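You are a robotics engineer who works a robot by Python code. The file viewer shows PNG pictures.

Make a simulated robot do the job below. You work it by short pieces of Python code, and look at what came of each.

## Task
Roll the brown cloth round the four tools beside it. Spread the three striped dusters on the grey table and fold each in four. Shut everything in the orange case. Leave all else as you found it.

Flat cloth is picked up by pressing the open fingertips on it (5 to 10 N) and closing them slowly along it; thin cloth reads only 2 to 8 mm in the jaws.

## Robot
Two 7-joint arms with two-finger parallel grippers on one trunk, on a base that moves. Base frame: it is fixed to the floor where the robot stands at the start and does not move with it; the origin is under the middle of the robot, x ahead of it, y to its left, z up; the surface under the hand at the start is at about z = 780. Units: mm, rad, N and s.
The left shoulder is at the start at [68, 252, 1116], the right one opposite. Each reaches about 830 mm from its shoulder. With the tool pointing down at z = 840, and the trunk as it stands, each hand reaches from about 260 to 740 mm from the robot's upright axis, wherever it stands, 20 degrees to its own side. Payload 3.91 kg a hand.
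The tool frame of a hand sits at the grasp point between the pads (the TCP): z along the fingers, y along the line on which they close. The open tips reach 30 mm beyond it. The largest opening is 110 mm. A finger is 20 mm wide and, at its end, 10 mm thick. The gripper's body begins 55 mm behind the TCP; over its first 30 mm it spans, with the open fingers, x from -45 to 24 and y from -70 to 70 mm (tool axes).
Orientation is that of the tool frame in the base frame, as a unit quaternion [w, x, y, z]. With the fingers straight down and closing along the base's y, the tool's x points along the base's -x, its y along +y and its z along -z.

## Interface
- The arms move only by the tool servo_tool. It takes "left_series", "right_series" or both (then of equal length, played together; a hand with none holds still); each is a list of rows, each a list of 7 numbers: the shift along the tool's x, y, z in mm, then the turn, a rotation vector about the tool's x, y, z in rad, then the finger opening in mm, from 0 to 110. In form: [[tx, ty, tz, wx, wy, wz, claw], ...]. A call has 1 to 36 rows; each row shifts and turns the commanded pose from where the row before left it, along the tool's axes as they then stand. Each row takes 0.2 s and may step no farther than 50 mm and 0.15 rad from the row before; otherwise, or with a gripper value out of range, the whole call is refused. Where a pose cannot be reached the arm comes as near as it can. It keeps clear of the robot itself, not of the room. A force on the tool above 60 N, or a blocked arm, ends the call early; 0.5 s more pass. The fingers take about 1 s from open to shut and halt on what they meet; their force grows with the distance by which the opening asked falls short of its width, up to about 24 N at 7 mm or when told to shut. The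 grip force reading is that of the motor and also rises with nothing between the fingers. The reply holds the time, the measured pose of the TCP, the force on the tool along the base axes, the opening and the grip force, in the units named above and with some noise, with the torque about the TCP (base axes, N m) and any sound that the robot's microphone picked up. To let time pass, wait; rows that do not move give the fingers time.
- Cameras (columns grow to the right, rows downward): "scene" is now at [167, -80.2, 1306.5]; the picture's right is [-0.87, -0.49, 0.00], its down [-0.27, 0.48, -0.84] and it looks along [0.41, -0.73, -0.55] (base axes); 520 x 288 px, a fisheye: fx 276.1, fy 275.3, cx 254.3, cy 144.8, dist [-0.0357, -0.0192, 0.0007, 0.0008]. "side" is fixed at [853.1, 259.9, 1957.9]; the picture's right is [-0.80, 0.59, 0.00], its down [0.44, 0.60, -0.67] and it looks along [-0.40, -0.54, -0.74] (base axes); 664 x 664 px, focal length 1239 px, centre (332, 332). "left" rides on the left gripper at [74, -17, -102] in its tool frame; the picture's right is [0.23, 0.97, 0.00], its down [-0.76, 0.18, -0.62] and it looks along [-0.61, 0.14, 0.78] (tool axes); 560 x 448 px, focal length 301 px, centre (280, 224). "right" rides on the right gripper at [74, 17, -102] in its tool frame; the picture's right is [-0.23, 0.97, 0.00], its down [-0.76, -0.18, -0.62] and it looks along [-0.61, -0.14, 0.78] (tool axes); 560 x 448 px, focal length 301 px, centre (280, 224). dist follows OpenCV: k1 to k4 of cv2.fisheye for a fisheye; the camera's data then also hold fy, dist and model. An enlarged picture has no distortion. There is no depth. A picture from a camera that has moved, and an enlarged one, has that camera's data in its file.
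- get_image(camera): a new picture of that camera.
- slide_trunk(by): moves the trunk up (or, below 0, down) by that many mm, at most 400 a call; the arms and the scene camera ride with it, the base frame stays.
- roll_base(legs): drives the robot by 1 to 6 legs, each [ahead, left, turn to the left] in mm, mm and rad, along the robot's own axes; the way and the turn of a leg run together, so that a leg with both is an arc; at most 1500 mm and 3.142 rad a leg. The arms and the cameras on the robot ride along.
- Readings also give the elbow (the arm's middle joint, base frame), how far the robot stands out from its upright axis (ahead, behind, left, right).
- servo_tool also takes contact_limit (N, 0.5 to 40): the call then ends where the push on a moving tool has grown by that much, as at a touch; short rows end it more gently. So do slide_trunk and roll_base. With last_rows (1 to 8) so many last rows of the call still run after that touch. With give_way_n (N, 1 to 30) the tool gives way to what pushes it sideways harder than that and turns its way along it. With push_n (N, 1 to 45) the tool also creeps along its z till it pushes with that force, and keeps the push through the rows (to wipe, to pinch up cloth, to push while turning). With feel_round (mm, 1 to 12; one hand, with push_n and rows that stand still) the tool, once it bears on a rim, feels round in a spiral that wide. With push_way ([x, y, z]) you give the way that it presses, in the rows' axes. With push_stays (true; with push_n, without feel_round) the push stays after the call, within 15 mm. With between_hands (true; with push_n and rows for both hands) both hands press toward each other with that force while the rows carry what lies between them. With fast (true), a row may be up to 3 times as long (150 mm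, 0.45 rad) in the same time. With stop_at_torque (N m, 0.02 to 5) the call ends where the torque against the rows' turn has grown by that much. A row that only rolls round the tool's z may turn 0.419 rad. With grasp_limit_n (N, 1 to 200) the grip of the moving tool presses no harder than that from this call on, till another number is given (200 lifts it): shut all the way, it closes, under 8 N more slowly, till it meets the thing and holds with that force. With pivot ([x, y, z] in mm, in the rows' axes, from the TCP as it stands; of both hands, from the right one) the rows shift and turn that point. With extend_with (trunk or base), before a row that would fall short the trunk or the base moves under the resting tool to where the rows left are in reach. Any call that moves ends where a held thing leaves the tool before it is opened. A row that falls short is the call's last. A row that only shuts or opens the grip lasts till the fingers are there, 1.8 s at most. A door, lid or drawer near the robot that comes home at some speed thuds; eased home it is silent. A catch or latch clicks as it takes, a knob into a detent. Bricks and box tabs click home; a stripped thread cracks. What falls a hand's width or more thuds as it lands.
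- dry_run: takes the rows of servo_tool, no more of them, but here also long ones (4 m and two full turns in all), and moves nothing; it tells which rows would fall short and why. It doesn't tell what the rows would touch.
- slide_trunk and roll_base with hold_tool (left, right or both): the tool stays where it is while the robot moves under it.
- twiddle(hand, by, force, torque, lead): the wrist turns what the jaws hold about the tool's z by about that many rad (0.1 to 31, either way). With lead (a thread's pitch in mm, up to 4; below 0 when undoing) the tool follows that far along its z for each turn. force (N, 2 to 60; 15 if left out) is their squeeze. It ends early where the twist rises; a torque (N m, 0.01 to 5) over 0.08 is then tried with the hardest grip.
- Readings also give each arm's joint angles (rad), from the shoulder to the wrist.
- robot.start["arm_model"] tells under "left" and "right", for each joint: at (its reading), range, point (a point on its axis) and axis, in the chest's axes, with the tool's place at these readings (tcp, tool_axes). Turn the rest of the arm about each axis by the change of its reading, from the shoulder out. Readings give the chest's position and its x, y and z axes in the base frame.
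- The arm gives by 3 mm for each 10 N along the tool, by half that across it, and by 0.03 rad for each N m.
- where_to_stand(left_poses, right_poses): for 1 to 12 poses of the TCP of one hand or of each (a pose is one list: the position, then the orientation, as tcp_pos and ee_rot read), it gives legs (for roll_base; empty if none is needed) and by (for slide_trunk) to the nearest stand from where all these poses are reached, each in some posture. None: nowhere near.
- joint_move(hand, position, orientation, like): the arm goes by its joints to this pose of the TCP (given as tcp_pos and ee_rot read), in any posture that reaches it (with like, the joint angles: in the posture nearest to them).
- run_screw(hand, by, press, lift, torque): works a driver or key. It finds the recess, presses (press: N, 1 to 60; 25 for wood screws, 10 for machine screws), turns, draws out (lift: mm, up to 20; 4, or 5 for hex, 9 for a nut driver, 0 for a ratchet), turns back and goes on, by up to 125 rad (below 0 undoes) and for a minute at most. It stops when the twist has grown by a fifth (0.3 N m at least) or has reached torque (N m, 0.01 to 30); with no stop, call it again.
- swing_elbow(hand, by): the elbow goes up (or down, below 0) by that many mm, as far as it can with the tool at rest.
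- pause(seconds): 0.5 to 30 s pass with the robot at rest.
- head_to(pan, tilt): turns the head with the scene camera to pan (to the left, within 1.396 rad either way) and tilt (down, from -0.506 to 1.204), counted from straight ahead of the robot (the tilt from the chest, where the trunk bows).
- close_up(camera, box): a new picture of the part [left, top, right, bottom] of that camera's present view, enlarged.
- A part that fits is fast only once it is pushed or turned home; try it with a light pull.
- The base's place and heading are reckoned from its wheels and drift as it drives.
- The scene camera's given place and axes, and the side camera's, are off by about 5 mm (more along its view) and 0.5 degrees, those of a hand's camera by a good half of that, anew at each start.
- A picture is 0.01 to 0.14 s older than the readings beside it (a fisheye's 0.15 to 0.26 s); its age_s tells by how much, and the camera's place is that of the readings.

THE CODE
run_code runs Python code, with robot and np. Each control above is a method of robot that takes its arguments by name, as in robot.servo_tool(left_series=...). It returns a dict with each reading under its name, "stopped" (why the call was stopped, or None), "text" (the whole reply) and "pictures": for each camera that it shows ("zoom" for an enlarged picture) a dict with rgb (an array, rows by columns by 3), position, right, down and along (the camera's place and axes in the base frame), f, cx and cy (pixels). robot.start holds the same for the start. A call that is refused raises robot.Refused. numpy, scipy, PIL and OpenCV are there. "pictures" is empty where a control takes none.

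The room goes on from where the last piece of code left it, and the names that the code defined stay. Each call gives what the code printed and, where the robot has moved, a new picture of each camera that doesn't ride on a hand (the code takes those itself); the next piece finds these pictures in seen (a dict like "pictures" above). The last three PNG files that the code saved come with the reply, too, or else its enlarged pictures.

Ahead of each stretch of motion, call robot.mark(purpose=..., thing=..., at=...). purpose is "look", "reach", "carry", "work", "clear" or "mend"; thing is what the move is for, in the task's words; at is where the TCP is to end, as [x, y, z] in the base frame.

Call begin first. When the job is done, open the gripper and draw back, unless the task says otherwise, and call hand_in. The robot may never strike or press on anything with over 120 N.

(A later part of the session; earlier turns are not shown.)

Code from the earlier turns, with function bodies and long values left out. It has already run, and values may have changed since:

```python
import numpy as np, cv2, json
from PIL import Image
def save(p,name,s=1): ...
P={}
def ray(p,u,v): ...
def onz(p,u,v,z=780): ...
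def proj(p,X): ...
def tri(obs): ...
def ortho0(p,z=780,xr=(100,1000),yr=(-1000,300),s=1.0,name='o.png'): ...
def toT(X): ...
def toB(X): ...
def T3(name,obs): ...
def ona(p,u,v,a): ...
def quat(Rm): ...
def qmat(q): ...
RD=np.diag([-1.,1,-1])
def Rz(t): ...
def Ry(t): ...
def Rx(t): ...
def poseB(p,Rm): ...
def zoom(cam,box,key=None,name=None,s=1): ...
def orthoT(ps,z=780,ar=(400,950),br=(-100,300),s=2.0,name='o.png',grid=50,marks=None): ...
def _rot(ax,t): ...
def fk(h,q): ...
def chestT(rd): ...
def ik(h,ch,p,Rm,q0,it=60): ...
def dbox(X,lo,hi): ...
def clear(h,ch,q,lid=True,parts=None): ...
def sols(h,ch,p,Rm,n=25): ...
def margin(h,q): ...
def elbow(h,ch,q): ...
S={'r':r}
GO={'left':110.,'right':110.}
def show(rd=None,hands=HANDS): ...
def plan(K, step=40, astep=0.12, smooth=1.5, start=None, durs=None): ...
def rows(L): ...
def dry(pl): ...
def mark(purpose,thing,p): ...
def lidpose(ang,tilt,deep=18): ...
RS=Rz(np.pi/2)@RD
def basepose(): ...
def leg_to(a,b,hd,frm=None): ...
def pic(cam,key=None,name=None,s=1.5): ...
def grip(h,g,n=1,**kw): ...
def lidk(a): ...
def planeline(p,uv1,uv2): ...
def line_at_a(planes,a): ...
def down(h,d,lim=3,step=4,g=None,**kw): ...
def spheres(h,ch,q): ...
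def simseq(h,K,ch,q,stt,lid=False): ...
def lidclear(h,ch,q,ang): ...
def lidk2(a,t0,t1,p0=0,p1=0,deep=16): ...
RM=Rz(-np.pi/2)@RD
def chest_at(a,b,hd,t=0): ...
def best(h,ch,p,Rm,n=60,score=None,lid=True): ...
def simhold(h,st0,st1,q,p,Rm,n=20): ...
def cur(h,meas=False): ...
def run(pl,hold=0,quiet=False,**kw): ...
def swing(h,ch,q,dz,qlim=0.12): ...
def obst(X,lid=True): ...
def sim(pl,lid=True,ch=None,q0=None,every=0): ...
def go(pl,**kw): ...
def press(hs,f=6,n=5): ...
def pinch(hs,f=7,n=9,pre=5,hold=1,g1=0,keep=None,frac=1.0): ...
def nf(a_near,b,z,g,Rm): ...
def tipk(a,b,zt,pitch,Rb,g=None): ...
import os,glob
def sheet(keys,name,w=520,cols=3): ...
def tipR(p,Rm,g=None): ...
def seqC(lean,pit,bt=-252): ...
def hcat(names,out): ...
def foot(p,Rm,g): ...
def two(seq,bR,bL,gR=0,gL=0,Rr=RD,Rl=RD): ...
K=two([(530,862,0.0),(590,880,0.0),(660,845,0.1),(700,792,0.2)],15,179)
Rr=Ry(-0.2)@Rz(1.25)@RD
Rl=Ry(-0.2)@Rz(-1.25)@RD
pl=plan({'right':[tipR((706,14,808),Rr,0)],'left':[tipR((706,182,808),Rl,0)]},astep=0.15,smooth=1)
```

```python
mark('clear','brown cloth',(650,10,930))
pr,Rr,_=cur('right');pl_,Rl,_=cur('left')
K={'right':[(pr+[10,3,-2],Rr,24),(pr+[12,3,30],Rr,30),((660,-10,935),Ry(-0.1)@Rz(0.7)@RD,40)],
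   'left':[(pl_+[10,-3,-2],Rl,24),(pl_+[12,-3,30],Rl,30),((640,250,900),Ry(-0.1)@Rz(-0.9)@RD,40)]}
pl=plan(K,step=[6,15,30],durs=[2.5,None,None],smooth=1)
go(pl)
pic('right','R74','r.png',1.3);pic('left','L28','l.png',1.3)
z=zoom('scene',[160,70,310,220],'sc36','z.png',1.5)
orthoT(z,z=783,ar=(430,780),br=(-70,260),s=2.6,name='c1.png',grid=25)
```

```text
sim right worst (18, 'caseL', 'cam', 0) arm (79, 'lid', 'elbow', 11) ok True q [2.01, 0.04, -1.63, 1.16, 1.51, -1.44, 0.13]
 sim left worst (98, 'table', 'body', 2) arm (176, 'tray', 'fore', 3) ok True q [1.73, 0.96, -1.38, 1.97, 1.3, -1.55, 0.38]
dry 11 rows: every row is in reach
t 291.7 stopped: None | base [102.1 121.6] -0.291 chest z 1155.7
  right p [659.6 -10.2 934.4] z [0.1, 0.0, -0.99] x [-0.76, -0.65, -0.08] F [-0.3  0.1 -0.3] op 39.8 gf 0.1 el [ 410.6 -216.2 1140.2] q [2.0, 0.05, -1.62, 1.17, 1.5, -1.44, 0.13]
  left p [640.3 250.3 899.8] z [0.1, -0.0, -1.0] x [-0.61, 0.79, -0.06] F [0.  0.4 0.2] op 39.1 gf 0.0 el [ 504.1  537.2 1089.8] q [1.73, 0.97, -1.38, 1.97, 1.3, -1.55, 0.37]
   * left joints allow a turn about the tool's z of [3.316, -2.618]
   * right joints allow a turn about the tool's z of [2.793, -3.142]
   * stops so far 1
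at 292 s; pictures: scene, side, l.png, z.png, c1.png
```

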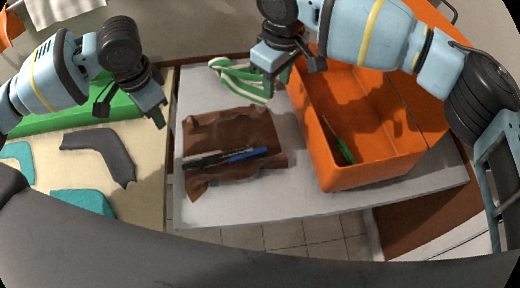

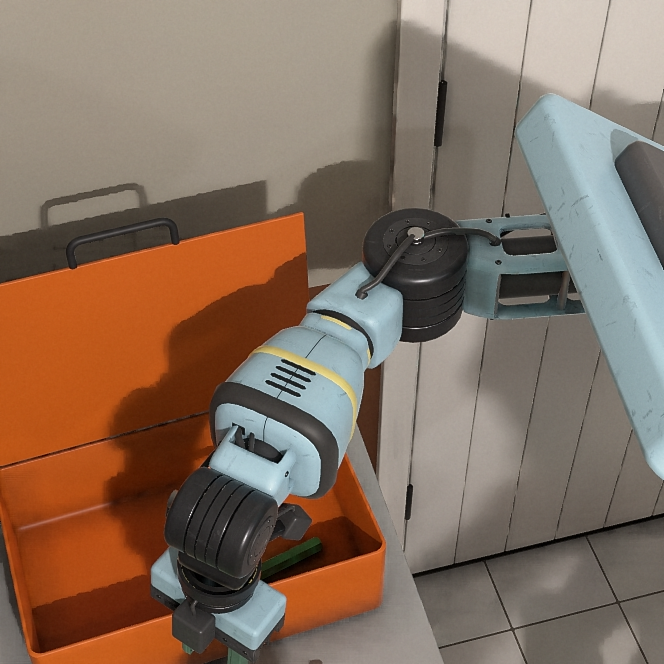

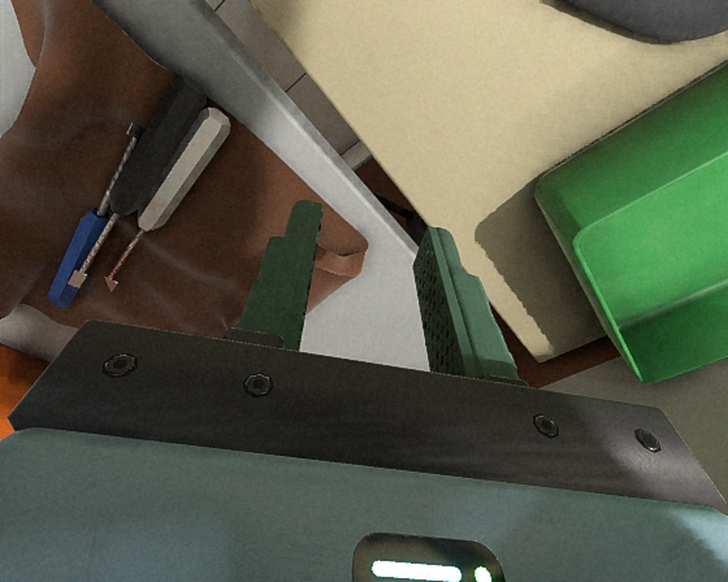

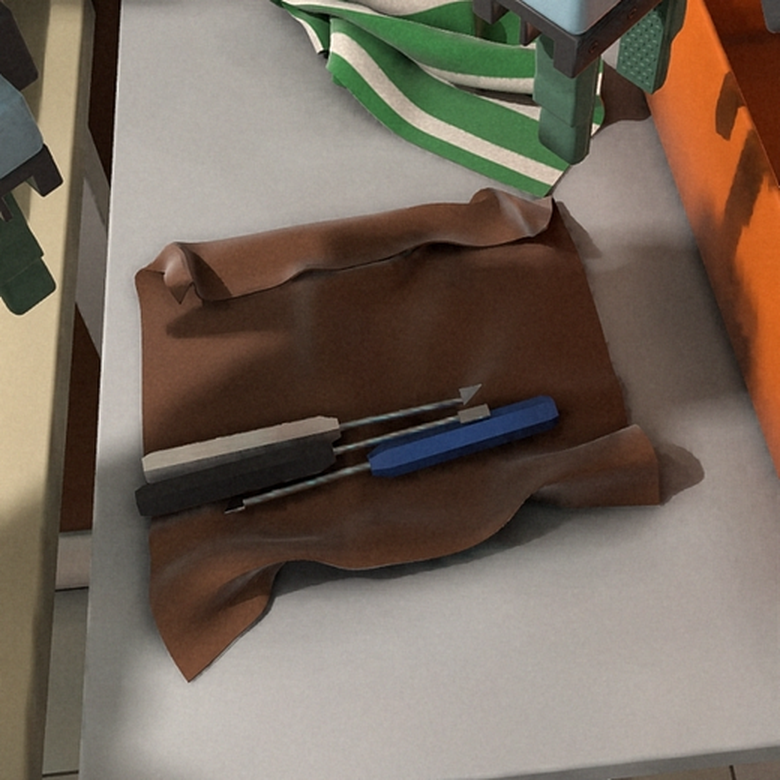

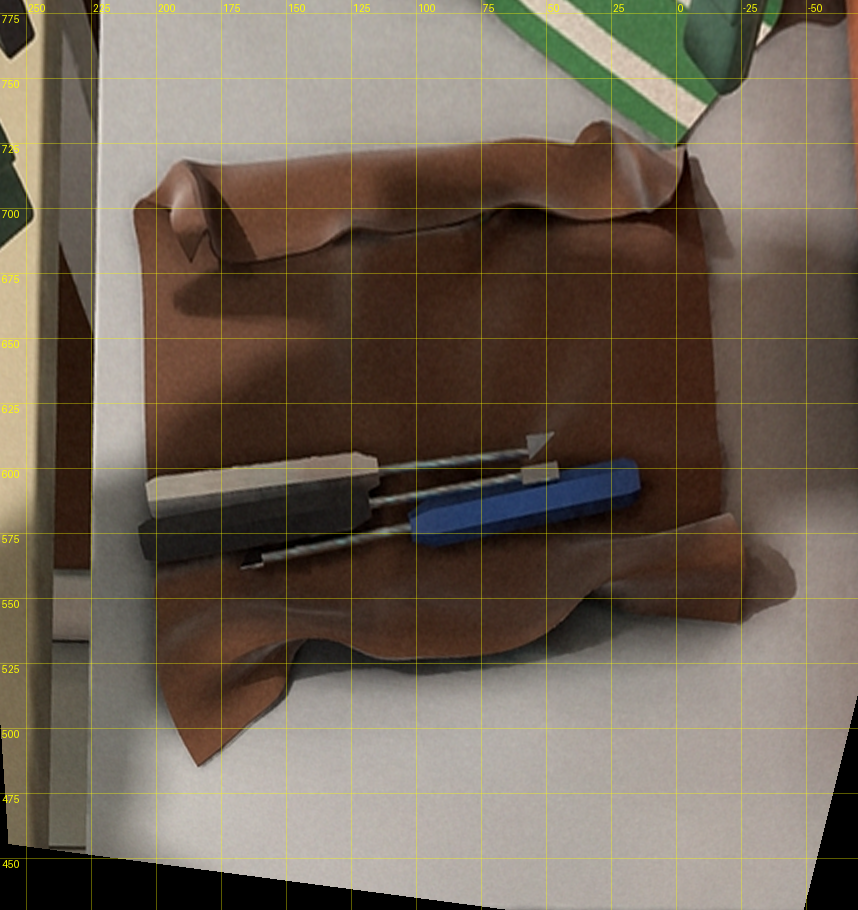

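```python
mark('reach','tools',(585,28,815))
RLp=Rz(0.115)@RM;RRb=Rz(0.21)@RS
pl=plan({'right':[((590,26,880),RRb,36),((586,28,845),RRb,36)],'left':[((590,192,870),RLp,48),((584,187,845),RLp,48)]},step=[28,16],astep=0.14)
go(pl)
pic('right','R75');pic('left','L29')
p,Rm,g=cur('right');orthoT(P['R75'],z=790,ar=(530,650),br=(-30,110),s=5,name='c1.png',grid=10,marks=foot(p,Rm,g))
p,Rm,g=cur('left');orthoT(P['L29'],z=790,ar=(530,650),br=(100,240),s=5,name='c2.png',grid=10,marks=foot(p,Rm,g))
hcat(['c2.png','c1.png'],'c.png');os.remove('c1.png');os.remove('c2.png')
```

```text
sim right worst (38, 'caseL', 'cam', 12) arm (72, 'lid', 'elbow', 4) ok True q [1.88, 0.05, -1.73, 1.36, 1.47, -1.38, -0.74]
 sim left worst (119, 'table', 'body', 12) arm (190, 'cream', 'fore', 12) ok True q [1.66, 0.8, -1.48, 1.98, 1.28, -1.51, 0.01]
dry 12 rows: every row is in reach
t 294.5 stopped: None | base [102.1 121.6] -0.291 chest z 1155.5
  right p [586.3  28.3 845.2] z [-0.01, 0.0, -1.0] x [0.21, -0.98, -0.0] F [-0.2  0.2 -0.4] op 36.8 gf 0.0 el [ 406.9 -215.5 1095.1] q [1.88, 0.05, -1.72, 1.35, 1.47, -1.39, -0.75]
  left p [584.1 187.4 845.1] z [-0.0, 0.0, -1.0] x [-0.12, 0.99, 0.0] F [-0.4  0.4  0.1] op 48.3 gf 0.1 el [ 524.4  489.2 1061.3] q [1.66, 0.8, -1.48, 1.98, 1.28, -1.52, 0.01]
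   * left joints allow a turn about the tool's z of [2.967, -3.142]
   * right joints allow a turn about the tool's z of [4.189, -2.269]
   * stops so far 1
at 294 s; pictures: scene, side, c.png
```

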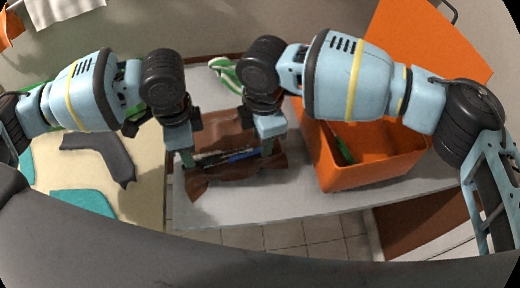

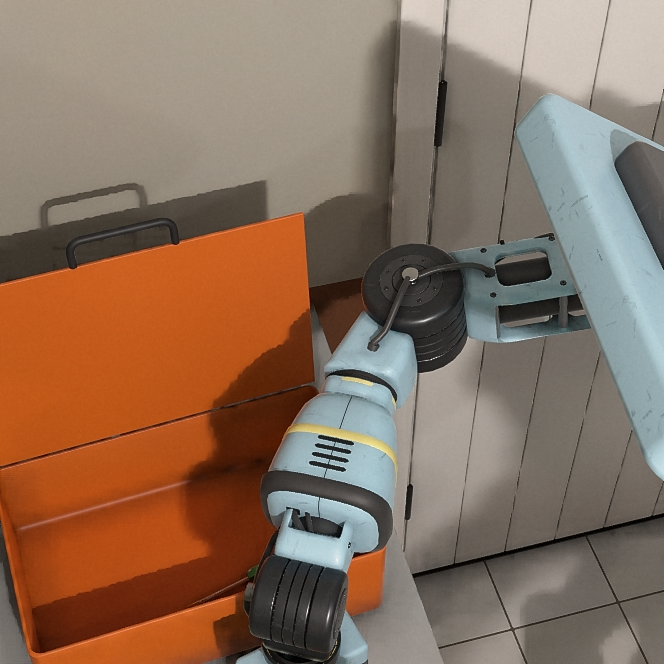

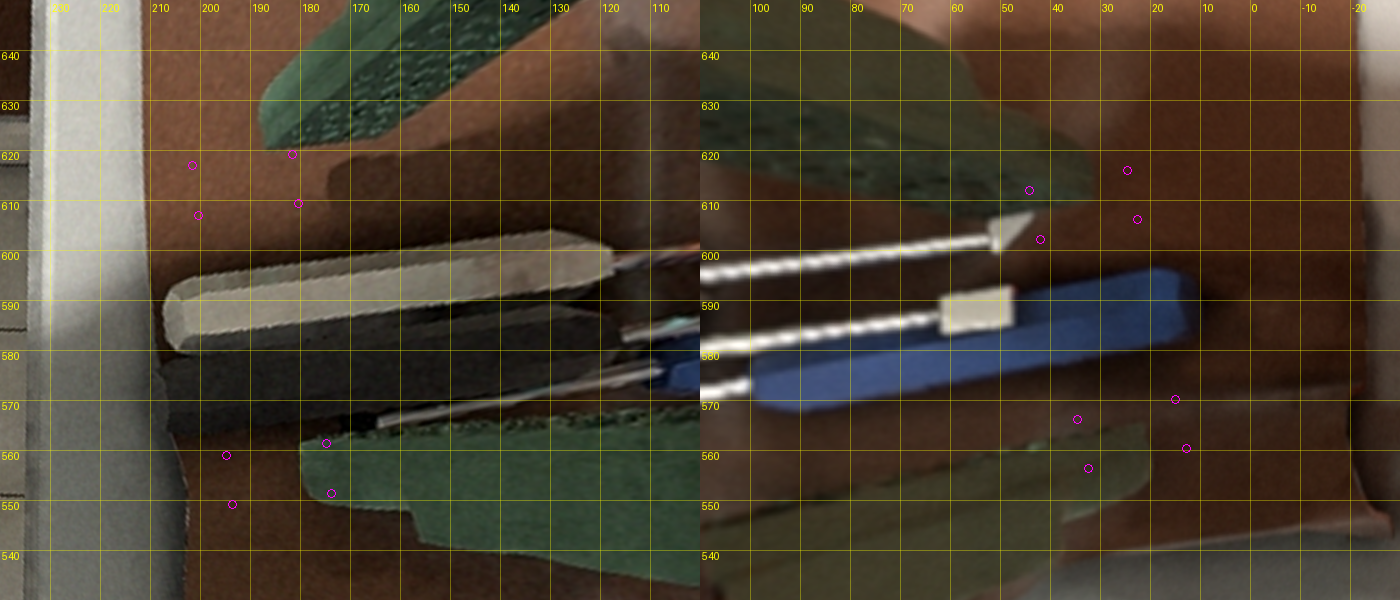

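```python
mark('reach','black and white tools',(581,187,813))
go(plan({'left':[((581,187,813),RLp,42)]},step=12,smooth=1),quiet=True)
S['r']=robot.servo_tool(left_series=[[0,0,0,0,0,0,20.0]],grasp_limit_n=200);GO['left']=20;show(S['r'],['left'])
mark('carry','black and white tools',(630,163,814))
RL2=Rz(0.06)@RM
pl=plan({'left':[((586,185,828),RLp,20),((626,165,828),RL2,20),((630,163,814),RL2,20)],'right':[((580,30,862),RRb,30),((579,40,866),RRb,30),(None,None,None)]},step=[10,14,8],smooth=1)
go(pl)
pic('left','L30','l.png',1.3);pic('right','R76','r.png',1.3)
```

```text
sim left worst (87, 'table', 'body', 4) arm (164, 'cream', 'fore', 4) ok True q [1.61, 0.79, -1.51, 1.95, 1.22, -1.46, 0.01]
dry 4 rows: every row is in reach
t 300.9 stopped: None | base [102.1 121.6] -0.291 chest z 1155.5
  left p [580.8 186.5 813.3] z [-0.0, 0.0, -1.0] x [-0.12, 0.99, 0.0] F [-0.4  0.   0.4] op 30.1 gf 24.0 el [ 520.2  486.4 1046.1] q [1.61, 0.78, -1.51, 1.95, 1.22, -1.47, 0.01]
   * left_mean force [-0.33, 0.26, 0.41]
   * right_mean force [-0.14, 0.39, -0.37]
   * left joints allow a turn about the tool's z of [2.967, -3.316]
   * stops so far 1
 sim left worst (87, 'table', 'body', 0) arm (163, 'cream', 'fore', 0) ok True q [1.65, 0.68, -1.49, 1.73, 1.26, -1.46, -0.16]
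 sim right worst (38, 'caseL', 'cam', 0) arm (73, 'lid', 'elbow', 2) ok True q [1.91, 0.04, -1.71, 1.4, 1.49, -1.42, -0.7]
dry 8 rows: every row is in reach
t 302.9 stopped: None | base [102.1 121.6] -0.291 chest z 1155.4
  left p [630.1 162.9 814.4] z [0.0, 0.0, -1.0] x [-0.06, 1.0, 0.0] F [-0.5  0.5 -0.5] op 30.1 gf 23.8 el [ 534.   453.  1045.9] q [1.64, 0.68, -1.48, 1.73, 1.25, -1.47, -0.17]
  right p [579.   40.4 865.6] z [-0.0, -0.01, -1.0] x [0.21, -0.98, 0.01] F [-0.3  0.2 -0.5] op 30.6 gf 0.2 el [ 409.7 -211.3 1109.9] q [1.92, 0.03, -1.72, 1.39, 1.5, -1.4, -0.7]
   * left joints allow a turn about the tool's z of [2.793, -3.491]
   * right joints allow a turn about the tool's z of [2.967, -2.269]
   * stops so far 1
at 303 s; pictures: scene, side, l.png, r.png
```

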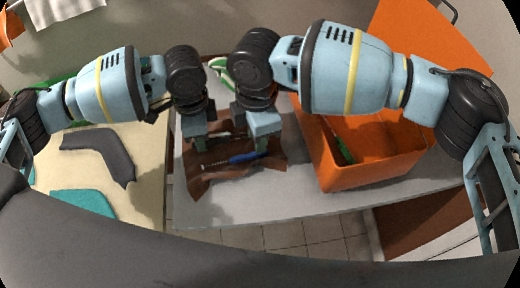

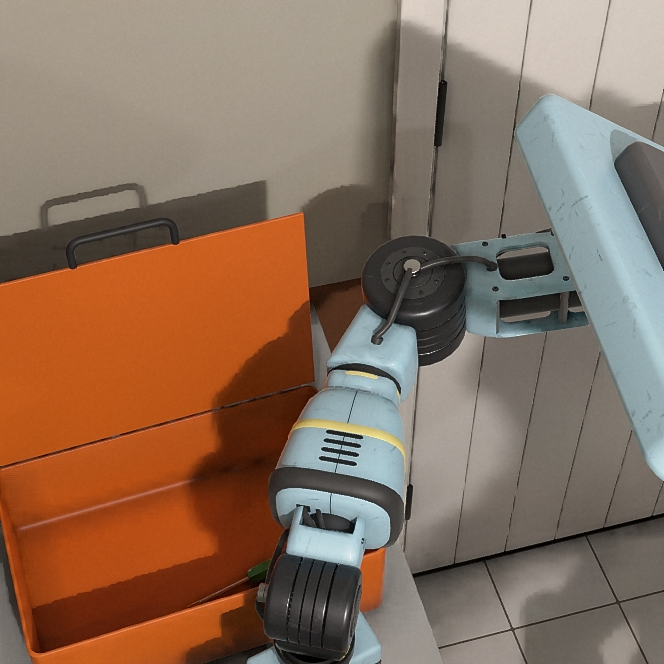

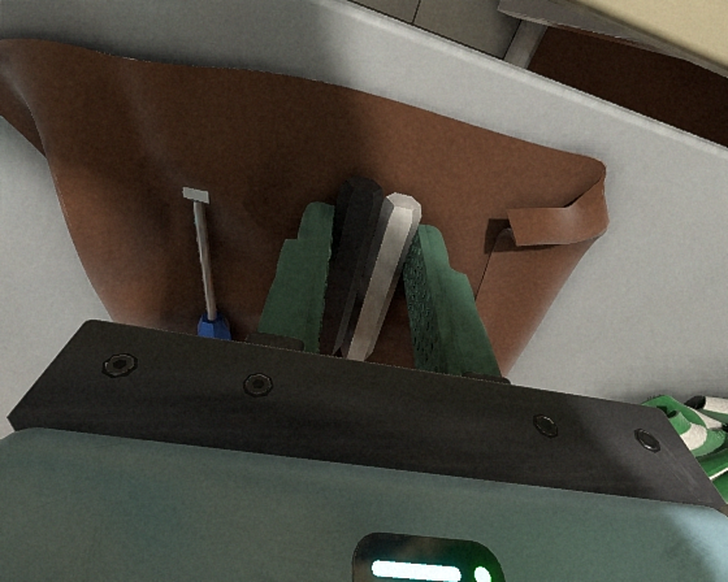

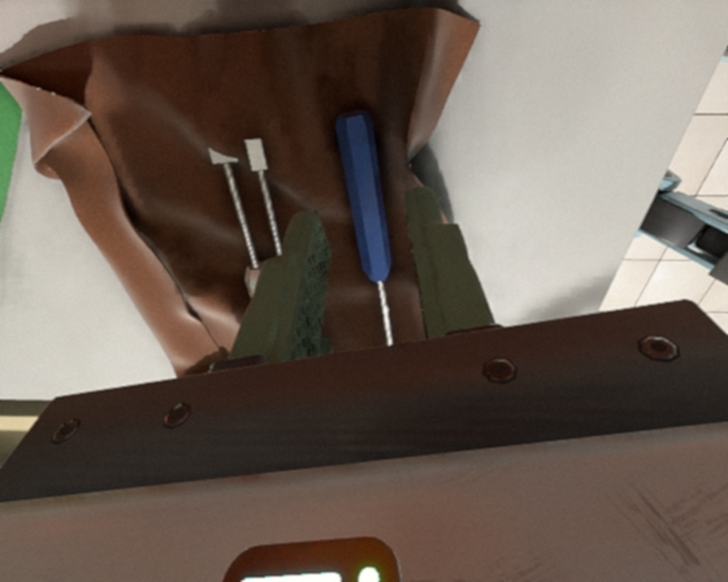

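```python
orthoT(P['R76'],z=789,ar=(530,730),br=(-30,130),s=4,name='c.png',grid=10,marks=foot((579,62,814),RRb,28))
```

```text
at 303 s; pictures: c.png
```

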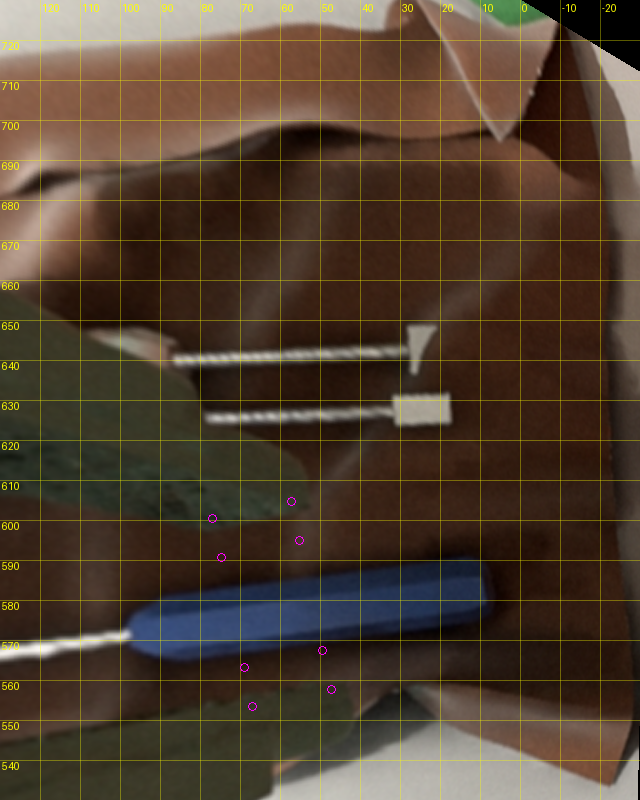

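```python
RRb=Rz(0.125)@RS
mark('reach','blue tool',(576,60,814))
pL=cur('left')[0]
pl=plan({'left':[(pL,RL2,40),(pL+[0,5,35],RL2,42),((650,240,885),RL2,42)],'right':[((577,46,860),RRb,28),((576,56,838),RRb,28),((576,60,814),RRb,28)]},step=[10,18,22],durs=[1.5,None,None],smooth=1)
go(pl,quiet=True)
S['r']=robot.servo_tool(right_series=[[0,0,0,0,0,0,6.0]]);GO['right']=6;show(S['r'],['right'])
mark('carry','blue tool',(619,56,821))
RR2=Rz(0.04)@RS
pl=plan({'right':[((582,60,832),RRb,6),((616,57,834),RR2,6),((618,56,822),RR2,6)]},step=[10,14,8],smooth=1)
go(pl)
pic('right','R77','r.png',1.3)
```

```text
sim left worst (88, 'table', 'body', 0) arm (164, 'cream', 'fore', 0) ok True q [1.73, 0.9, -1.41, 1.84, 1.38, -1.55, -0.3]
 sim right worst (36, 'caseL', 'cam', 9) arm (73, 'caseL', 'fore', 9) ok True q [1.84, -0.03, -1.77, 1.31, 1.44, -1.33, -0.61]
dry 9 rows: every row is in reach
t 306.3 stopped: None | base [102.1 121.6] -0.291 chest z 1156.4
  right p [576.1  59.6 813.9] z [0.01, 0.0, -1.0] x [0.12, -0.99, -0.0] F [-0.2  0.3 -0.3] op 14.7 gf 19.3 el [ 408.5 -189.3 1077.9] q [1.83, -0.03, -1.77, 1.31, 1.42, -1.34, -0.61]
   * left_mean force [-0.65, 0.05, -0.01]
   * right_mean force [-0.12, 0.32, -0.23]
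   * right joints allow a turn about the tool's z of [3.665, -2.269]
   * stops so far 1
 sim right worst (35, 'caseL', 'cam', 0) arm (72, 'caseL', 'fore', 0) ok True q [1.83, -0.1, -1.73, 1.08, 1.47, -1.36, -0.69]
dry 7 rows: every row is in reach
t 308.2 stopped: None | base [102.1 121.6] -0.291 chest z 1156.4
  right p [617.7  56.3 822.6] z [-0.0, 0.0, -1.0] x [0.04, -1.0, -0.0] F [-0.3  0.3 -0.3] op 15.0 gf 19.4 el [ 412.4 -164.2 1078. ] q [1.82, -0.1, -1.72, 1.08, 1.46, -1.37, -0.69]
   * right joints allow a turn about the tool's z of [3.665, -2.269]
   * stops so far 1
at 308 s; pictures: scene, side, r.png
```

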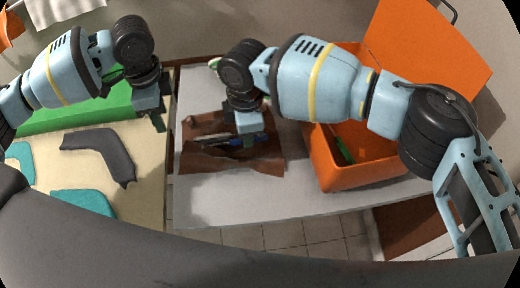

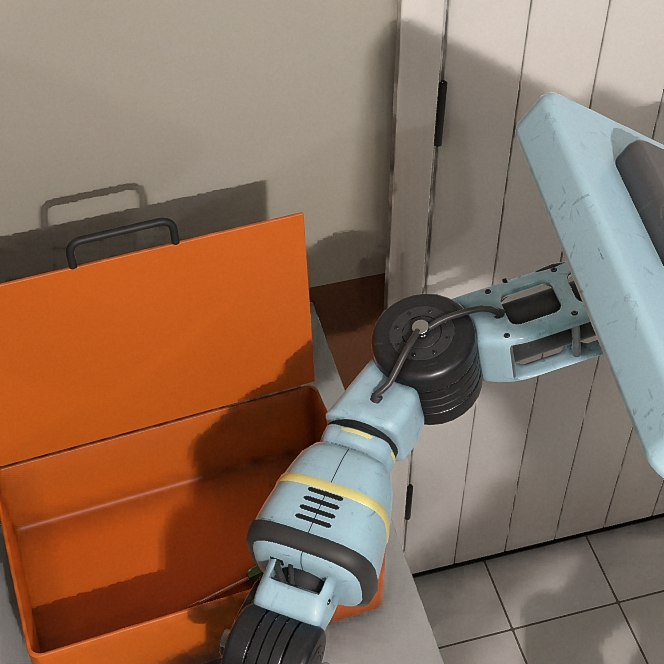

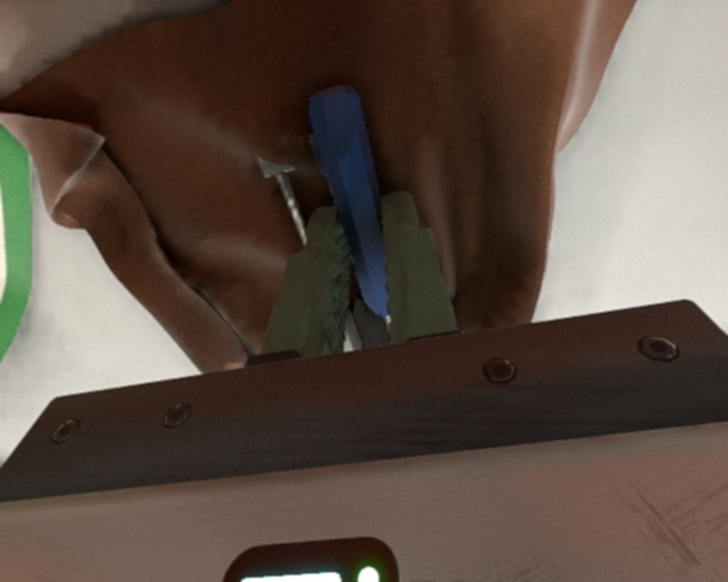

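```python
z=zoom('scene',[170,85,300,215],'sc37','z.png',1.7)
pic('left','L31','l.png',1.3)
```

```text
at 308 s; pictures: z.png, l.png
```

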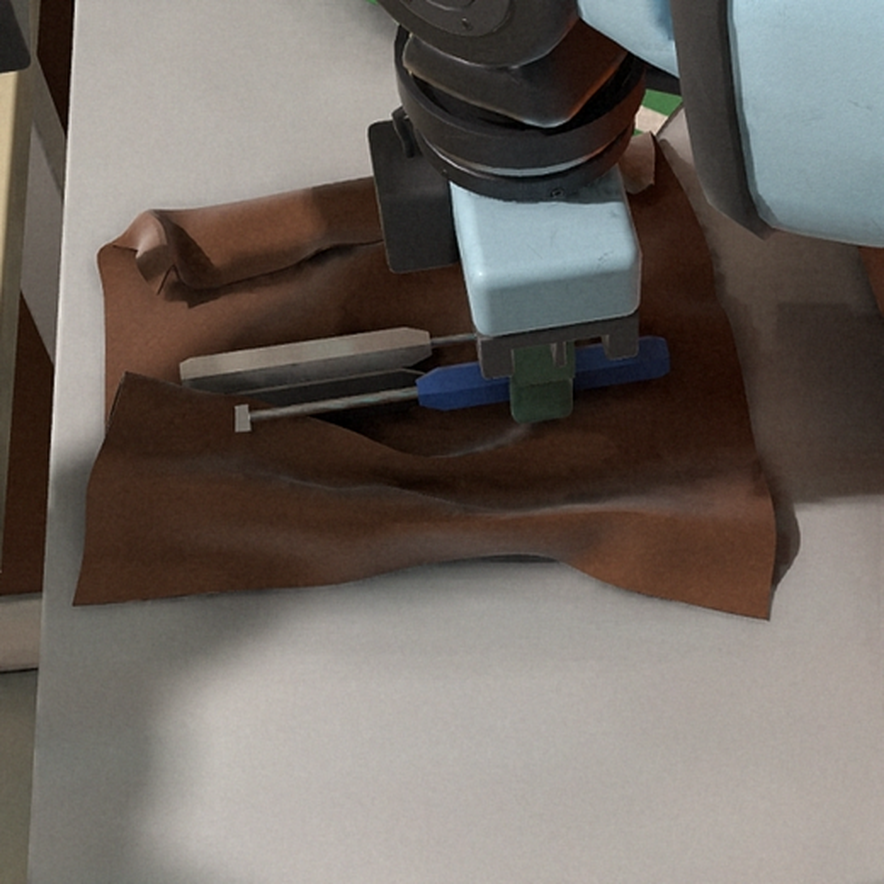

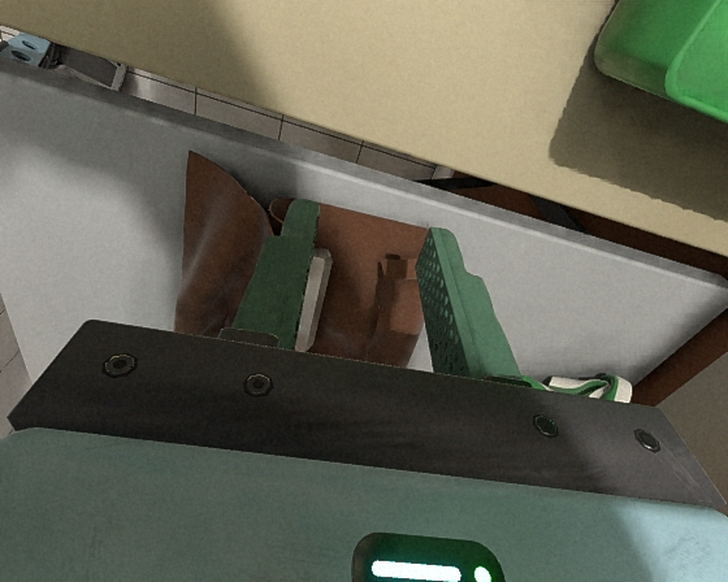

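```python
z=zoom('scene',[183,128,233,168],'sc38','z.png',1.7)
z=zoom('left',[130,90,330,290],'L32','l.png',1.4)
print(P['L30']['rgb'].shape)
Image.fromarray(P['L30']['rgb'].astype(np.uint8)).crop((100,110,220,280)).resize((600,850),Image.BICUBIC).save('a.png')
```

```text
(448, 560, 3)
at 308 s; pictures: z.png, l.png, a.png
```

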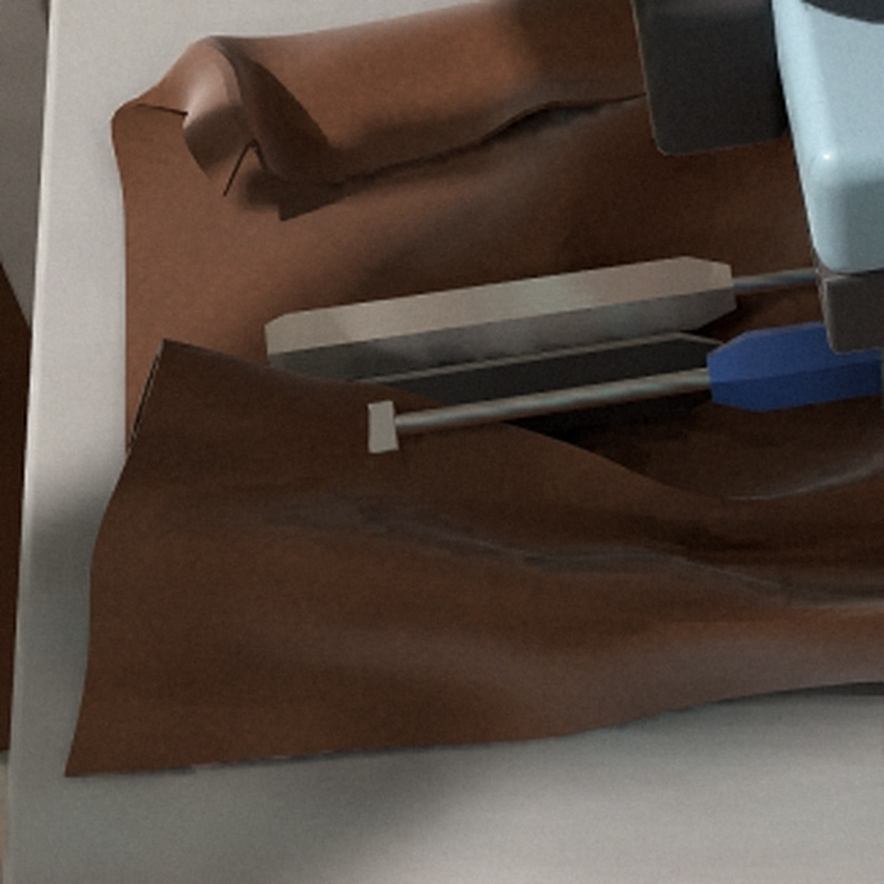

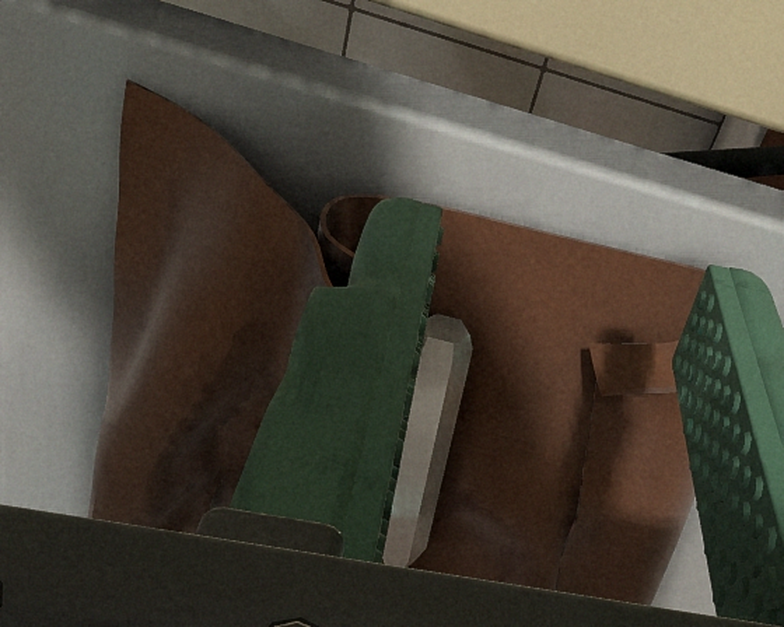

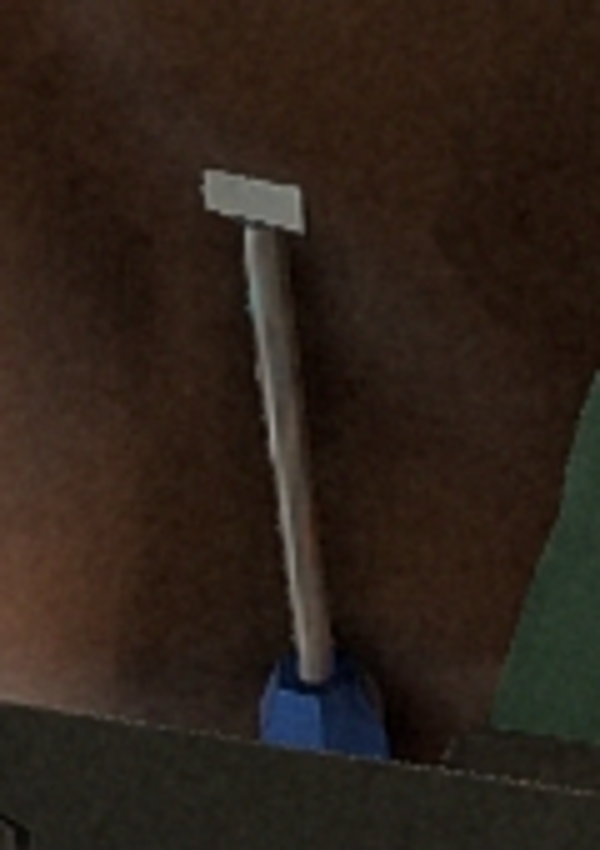

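```python
z=zoom('right',[170,70,290,190],'R78','r.png',1.4)
ims=[Image.fromarray(P['sc36']['rgb'].astype(np.uint8)).crop((280,235,360,305)),Image.fromarray(P['sc6']['rgb'].astype(np.uint8)).crop((305,170,385,240)),Image.fromarray(P['R76']['rgb'].astype(np.uint8)).crop((145,90,225,160)),Image.fromarray(P['R73']['rgb'].astype(np.uint8)).crop((470,110,550,180))]
o=Image.new('RGB',(1600,350))
for i,im in enumerate(ims):o.paste(im.resize((400,350),Image.BICUBIC),(400*i,0))
o.save('a.png')
```

```text
at 308 s; pictures: r.png, a.png
```

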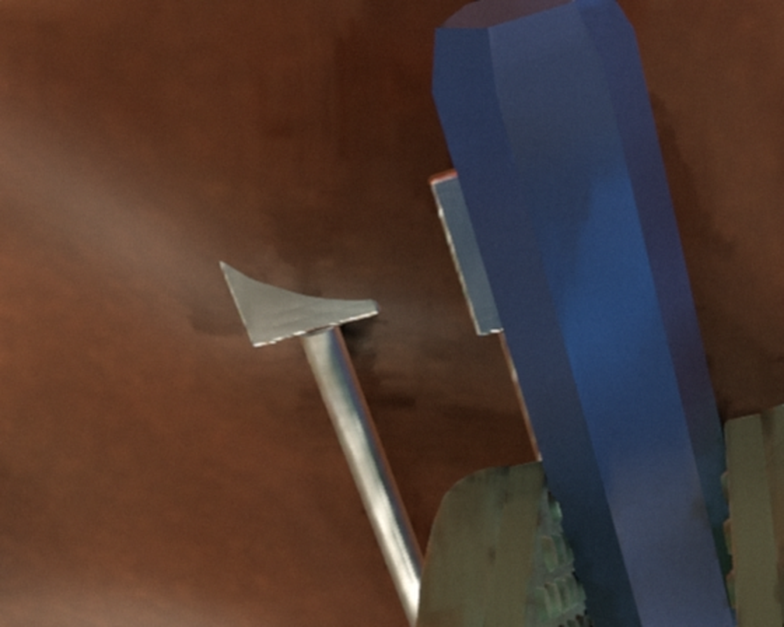

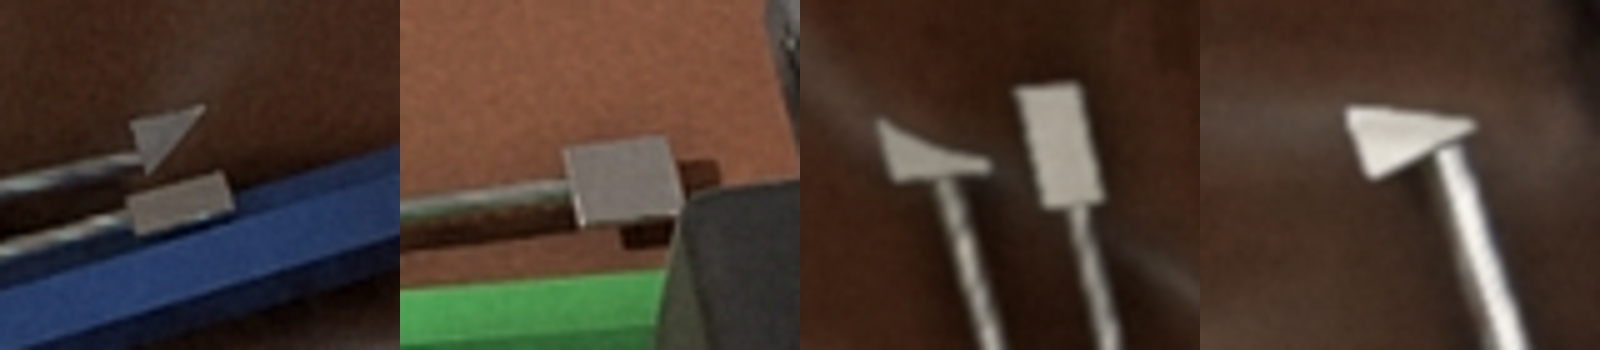

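```python
orthoT(P['L31'],z=782,ar=(470,740),br=(90,240),s=3,name='c1.png',grid=25)
orthoT(P['sc37'],z=782,ar=(470,740),br=(-50,240),s=3,name='c2.png',grid=25)
hcat(['c1.png','c2.png'],'c.png');os.remove('c1.png');os.remove('c2.png')
```

```text
at 308 s; pictures: c.png
```

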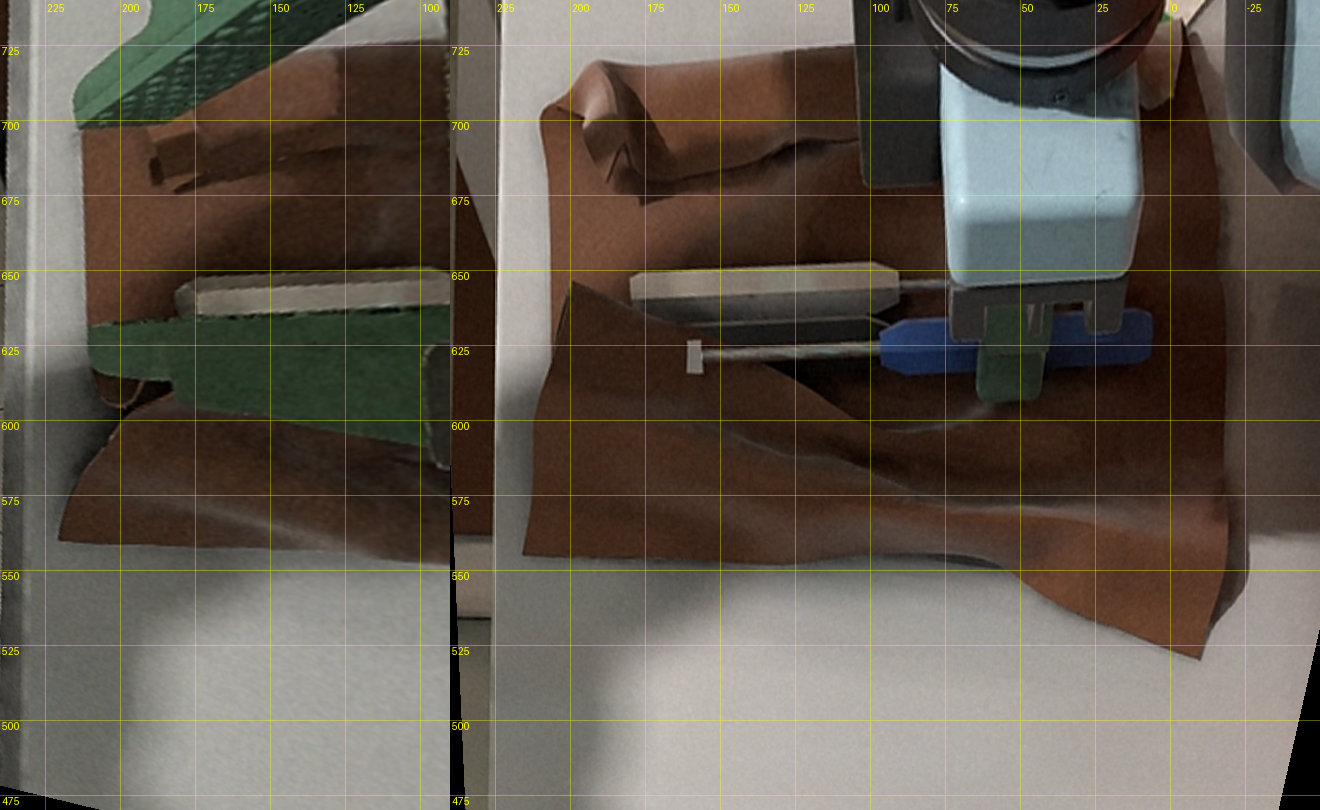

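```python
mark('mend','brown cloth',(495,188,810))
go(plan({'left':[((578,198,850),RM,0),((571,190,815),RM,0)]},step=[28,14],smooth=1),quiet=True)
down('left',8,lim=4,step=3,quiet=True)
pL=cur('left',True)[0];print(pL)
pR=cur('right')[0]
zL=pL[2]-0.8
pl=plan({'left':[((571,190,zL),RM,0),((560,192,zL),RM,0),((520,190,zL),RM,0)],'right':[(pR+[0,-12,5],RR2,6),(pR+[0,-26,12],RR2,6),(None,None,None)]},step=[10,10,12],smooth=0.5)
run(pl)
z=zoom('scene',[170,85,300,215],'sc39','z.png',1.7)
```

```text
sim left worst (89, 'table', 'body', 7) arm (165, 'cream', 'fore', 7) ok True q [1.6, 0.8, -1.5, 1.99, 1.21, -1.47, -0.08]
dry 7 rows: every row is in reach
t 311.3 stopped: stopped in row 3 (left hand): the force on the tool changed by as much as was asked; the commanded pose now lies on the row's line, as far along as the tool got | base [102.1 121.6] -0.291 chest z 1155.8
  left p [570.8 189.2 810. ] z [0.0, 0.0, -1.0] x [-0.0, 1.0, 0.0] F [-0.5  0.5  0.9] op 0.0 gf 17.3 el [ 517.6  489.8 1044. ] q [1.6, 0.8, -1.52, 1.98, 1.2, -1.46, -0.08]
   * left joints allow a turn about the tool's z of [2.967, -3.316]
   * stops so far 1
   * stopped in row 3 (left hand) the force on the tool changed by as much as was asked; the commanded pose now lies on the row's line, as far along as the tool got
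[570.8 189.2 810. ]
t 313.0 stopped: None | base [102.1 121.6] -0.291 chest z 1155.8
  left p [520.3 190.2 810. ] z [0.0, -0.0, -1.0] x [-0.0, 1.0, -0.0] F [ 0.3 -0.1  3.2] op 0.0 gf 17.7 el [ 511.7  497.1 1035.9] q [1.56, 0.82, -1.53, 2.14, 1.14, -1.49, 0.06]
  right p [618.1  30.6 834.5] z [-0.0, -0.0, -1.0] x [0.04, -1.0, 0.0] F [-0.2  0.2 -0.5] op 15.0 gf 19.1 el [ 410.9 -189.4 1088. ] q [1.86, -0.03, -1.72, 1.15, 1.48, -1.37, -0.7]
   * left joints allow a turn about the tool's z of [3.142, -3.316]
   * right joints allow a turn about the tool's z of [3.665, -2.269]
   * stops so far 1
at 313 s; pictures: scene, side, z.png
```

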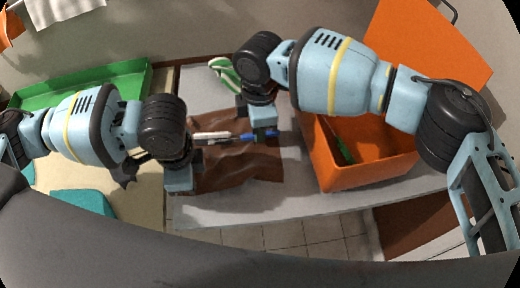

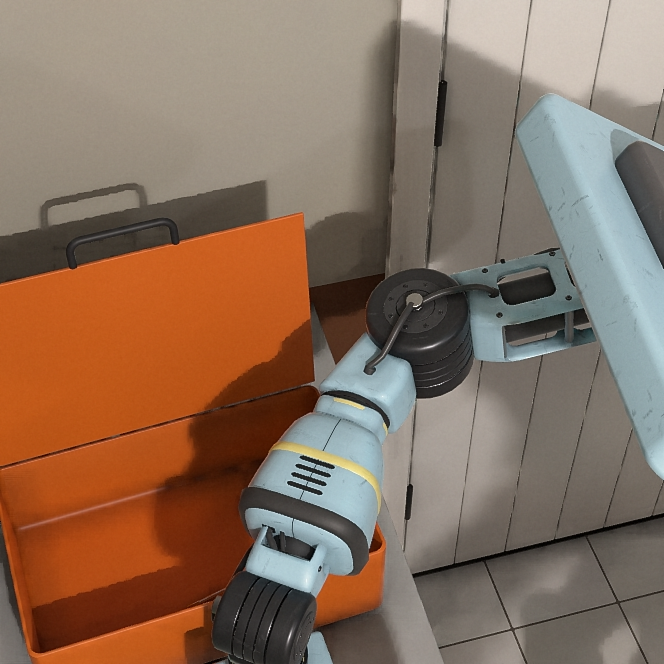

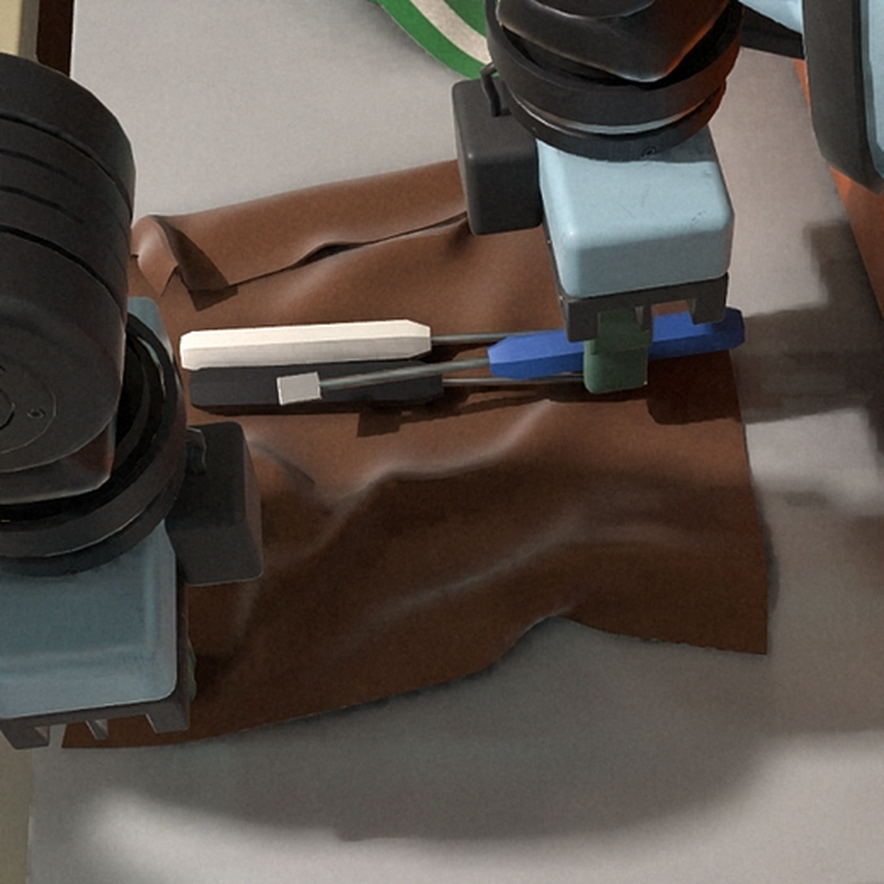

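```python
pR=cur('right')[0]
pl=plan({'left':[((492,192,zL),RM,0)],'right':[((612,56,833),RR2,6)]},step=10,smooth=0.5)
run(pl)
z=zoom('scene',[170,85,300,215],'sc40','z.png',1.7)
pic('right','R79');orthoT(P['R79'],z=789,ar=(480,740),br=(-30,130),s=3,name='c.png',grid=10)
```

```text
t 314.5 stopped: None | base [102.1 121.6] -0.291 chest z 1155.8
  left p [491.8 192.2 810.3] z [0.0, -0.0, -1.0] x [-0.0, 1.0, -0.0] F [0.7 0.4 3.1] op 0.0 gf 17.3 el [ 508.   499.  1031.1] q [1.53, 0.82, -1.54, 2.23, 1.1, -1.52, 0.14]
  right p [611.6  55.6 832.9] z [0.01, 0.0, -1.0] x [0.04, -1.0, -0.0] F [-0.2  0.2 -0.5] op 15.0 gf 19.3 el [ 413.6 -173.4 1085. ] q [1.85, -0.08, -1.72, 1.15, 1.46, -1.37, -0.65]
   * left joints allow a turn about the tool's z of [3.316, -3.142]
   * right joints allow a turn about the tool's z of [3.665, -2.269]
   * stops so far 1
at 315 s; pictures: scene, side, z.png, c.png
```

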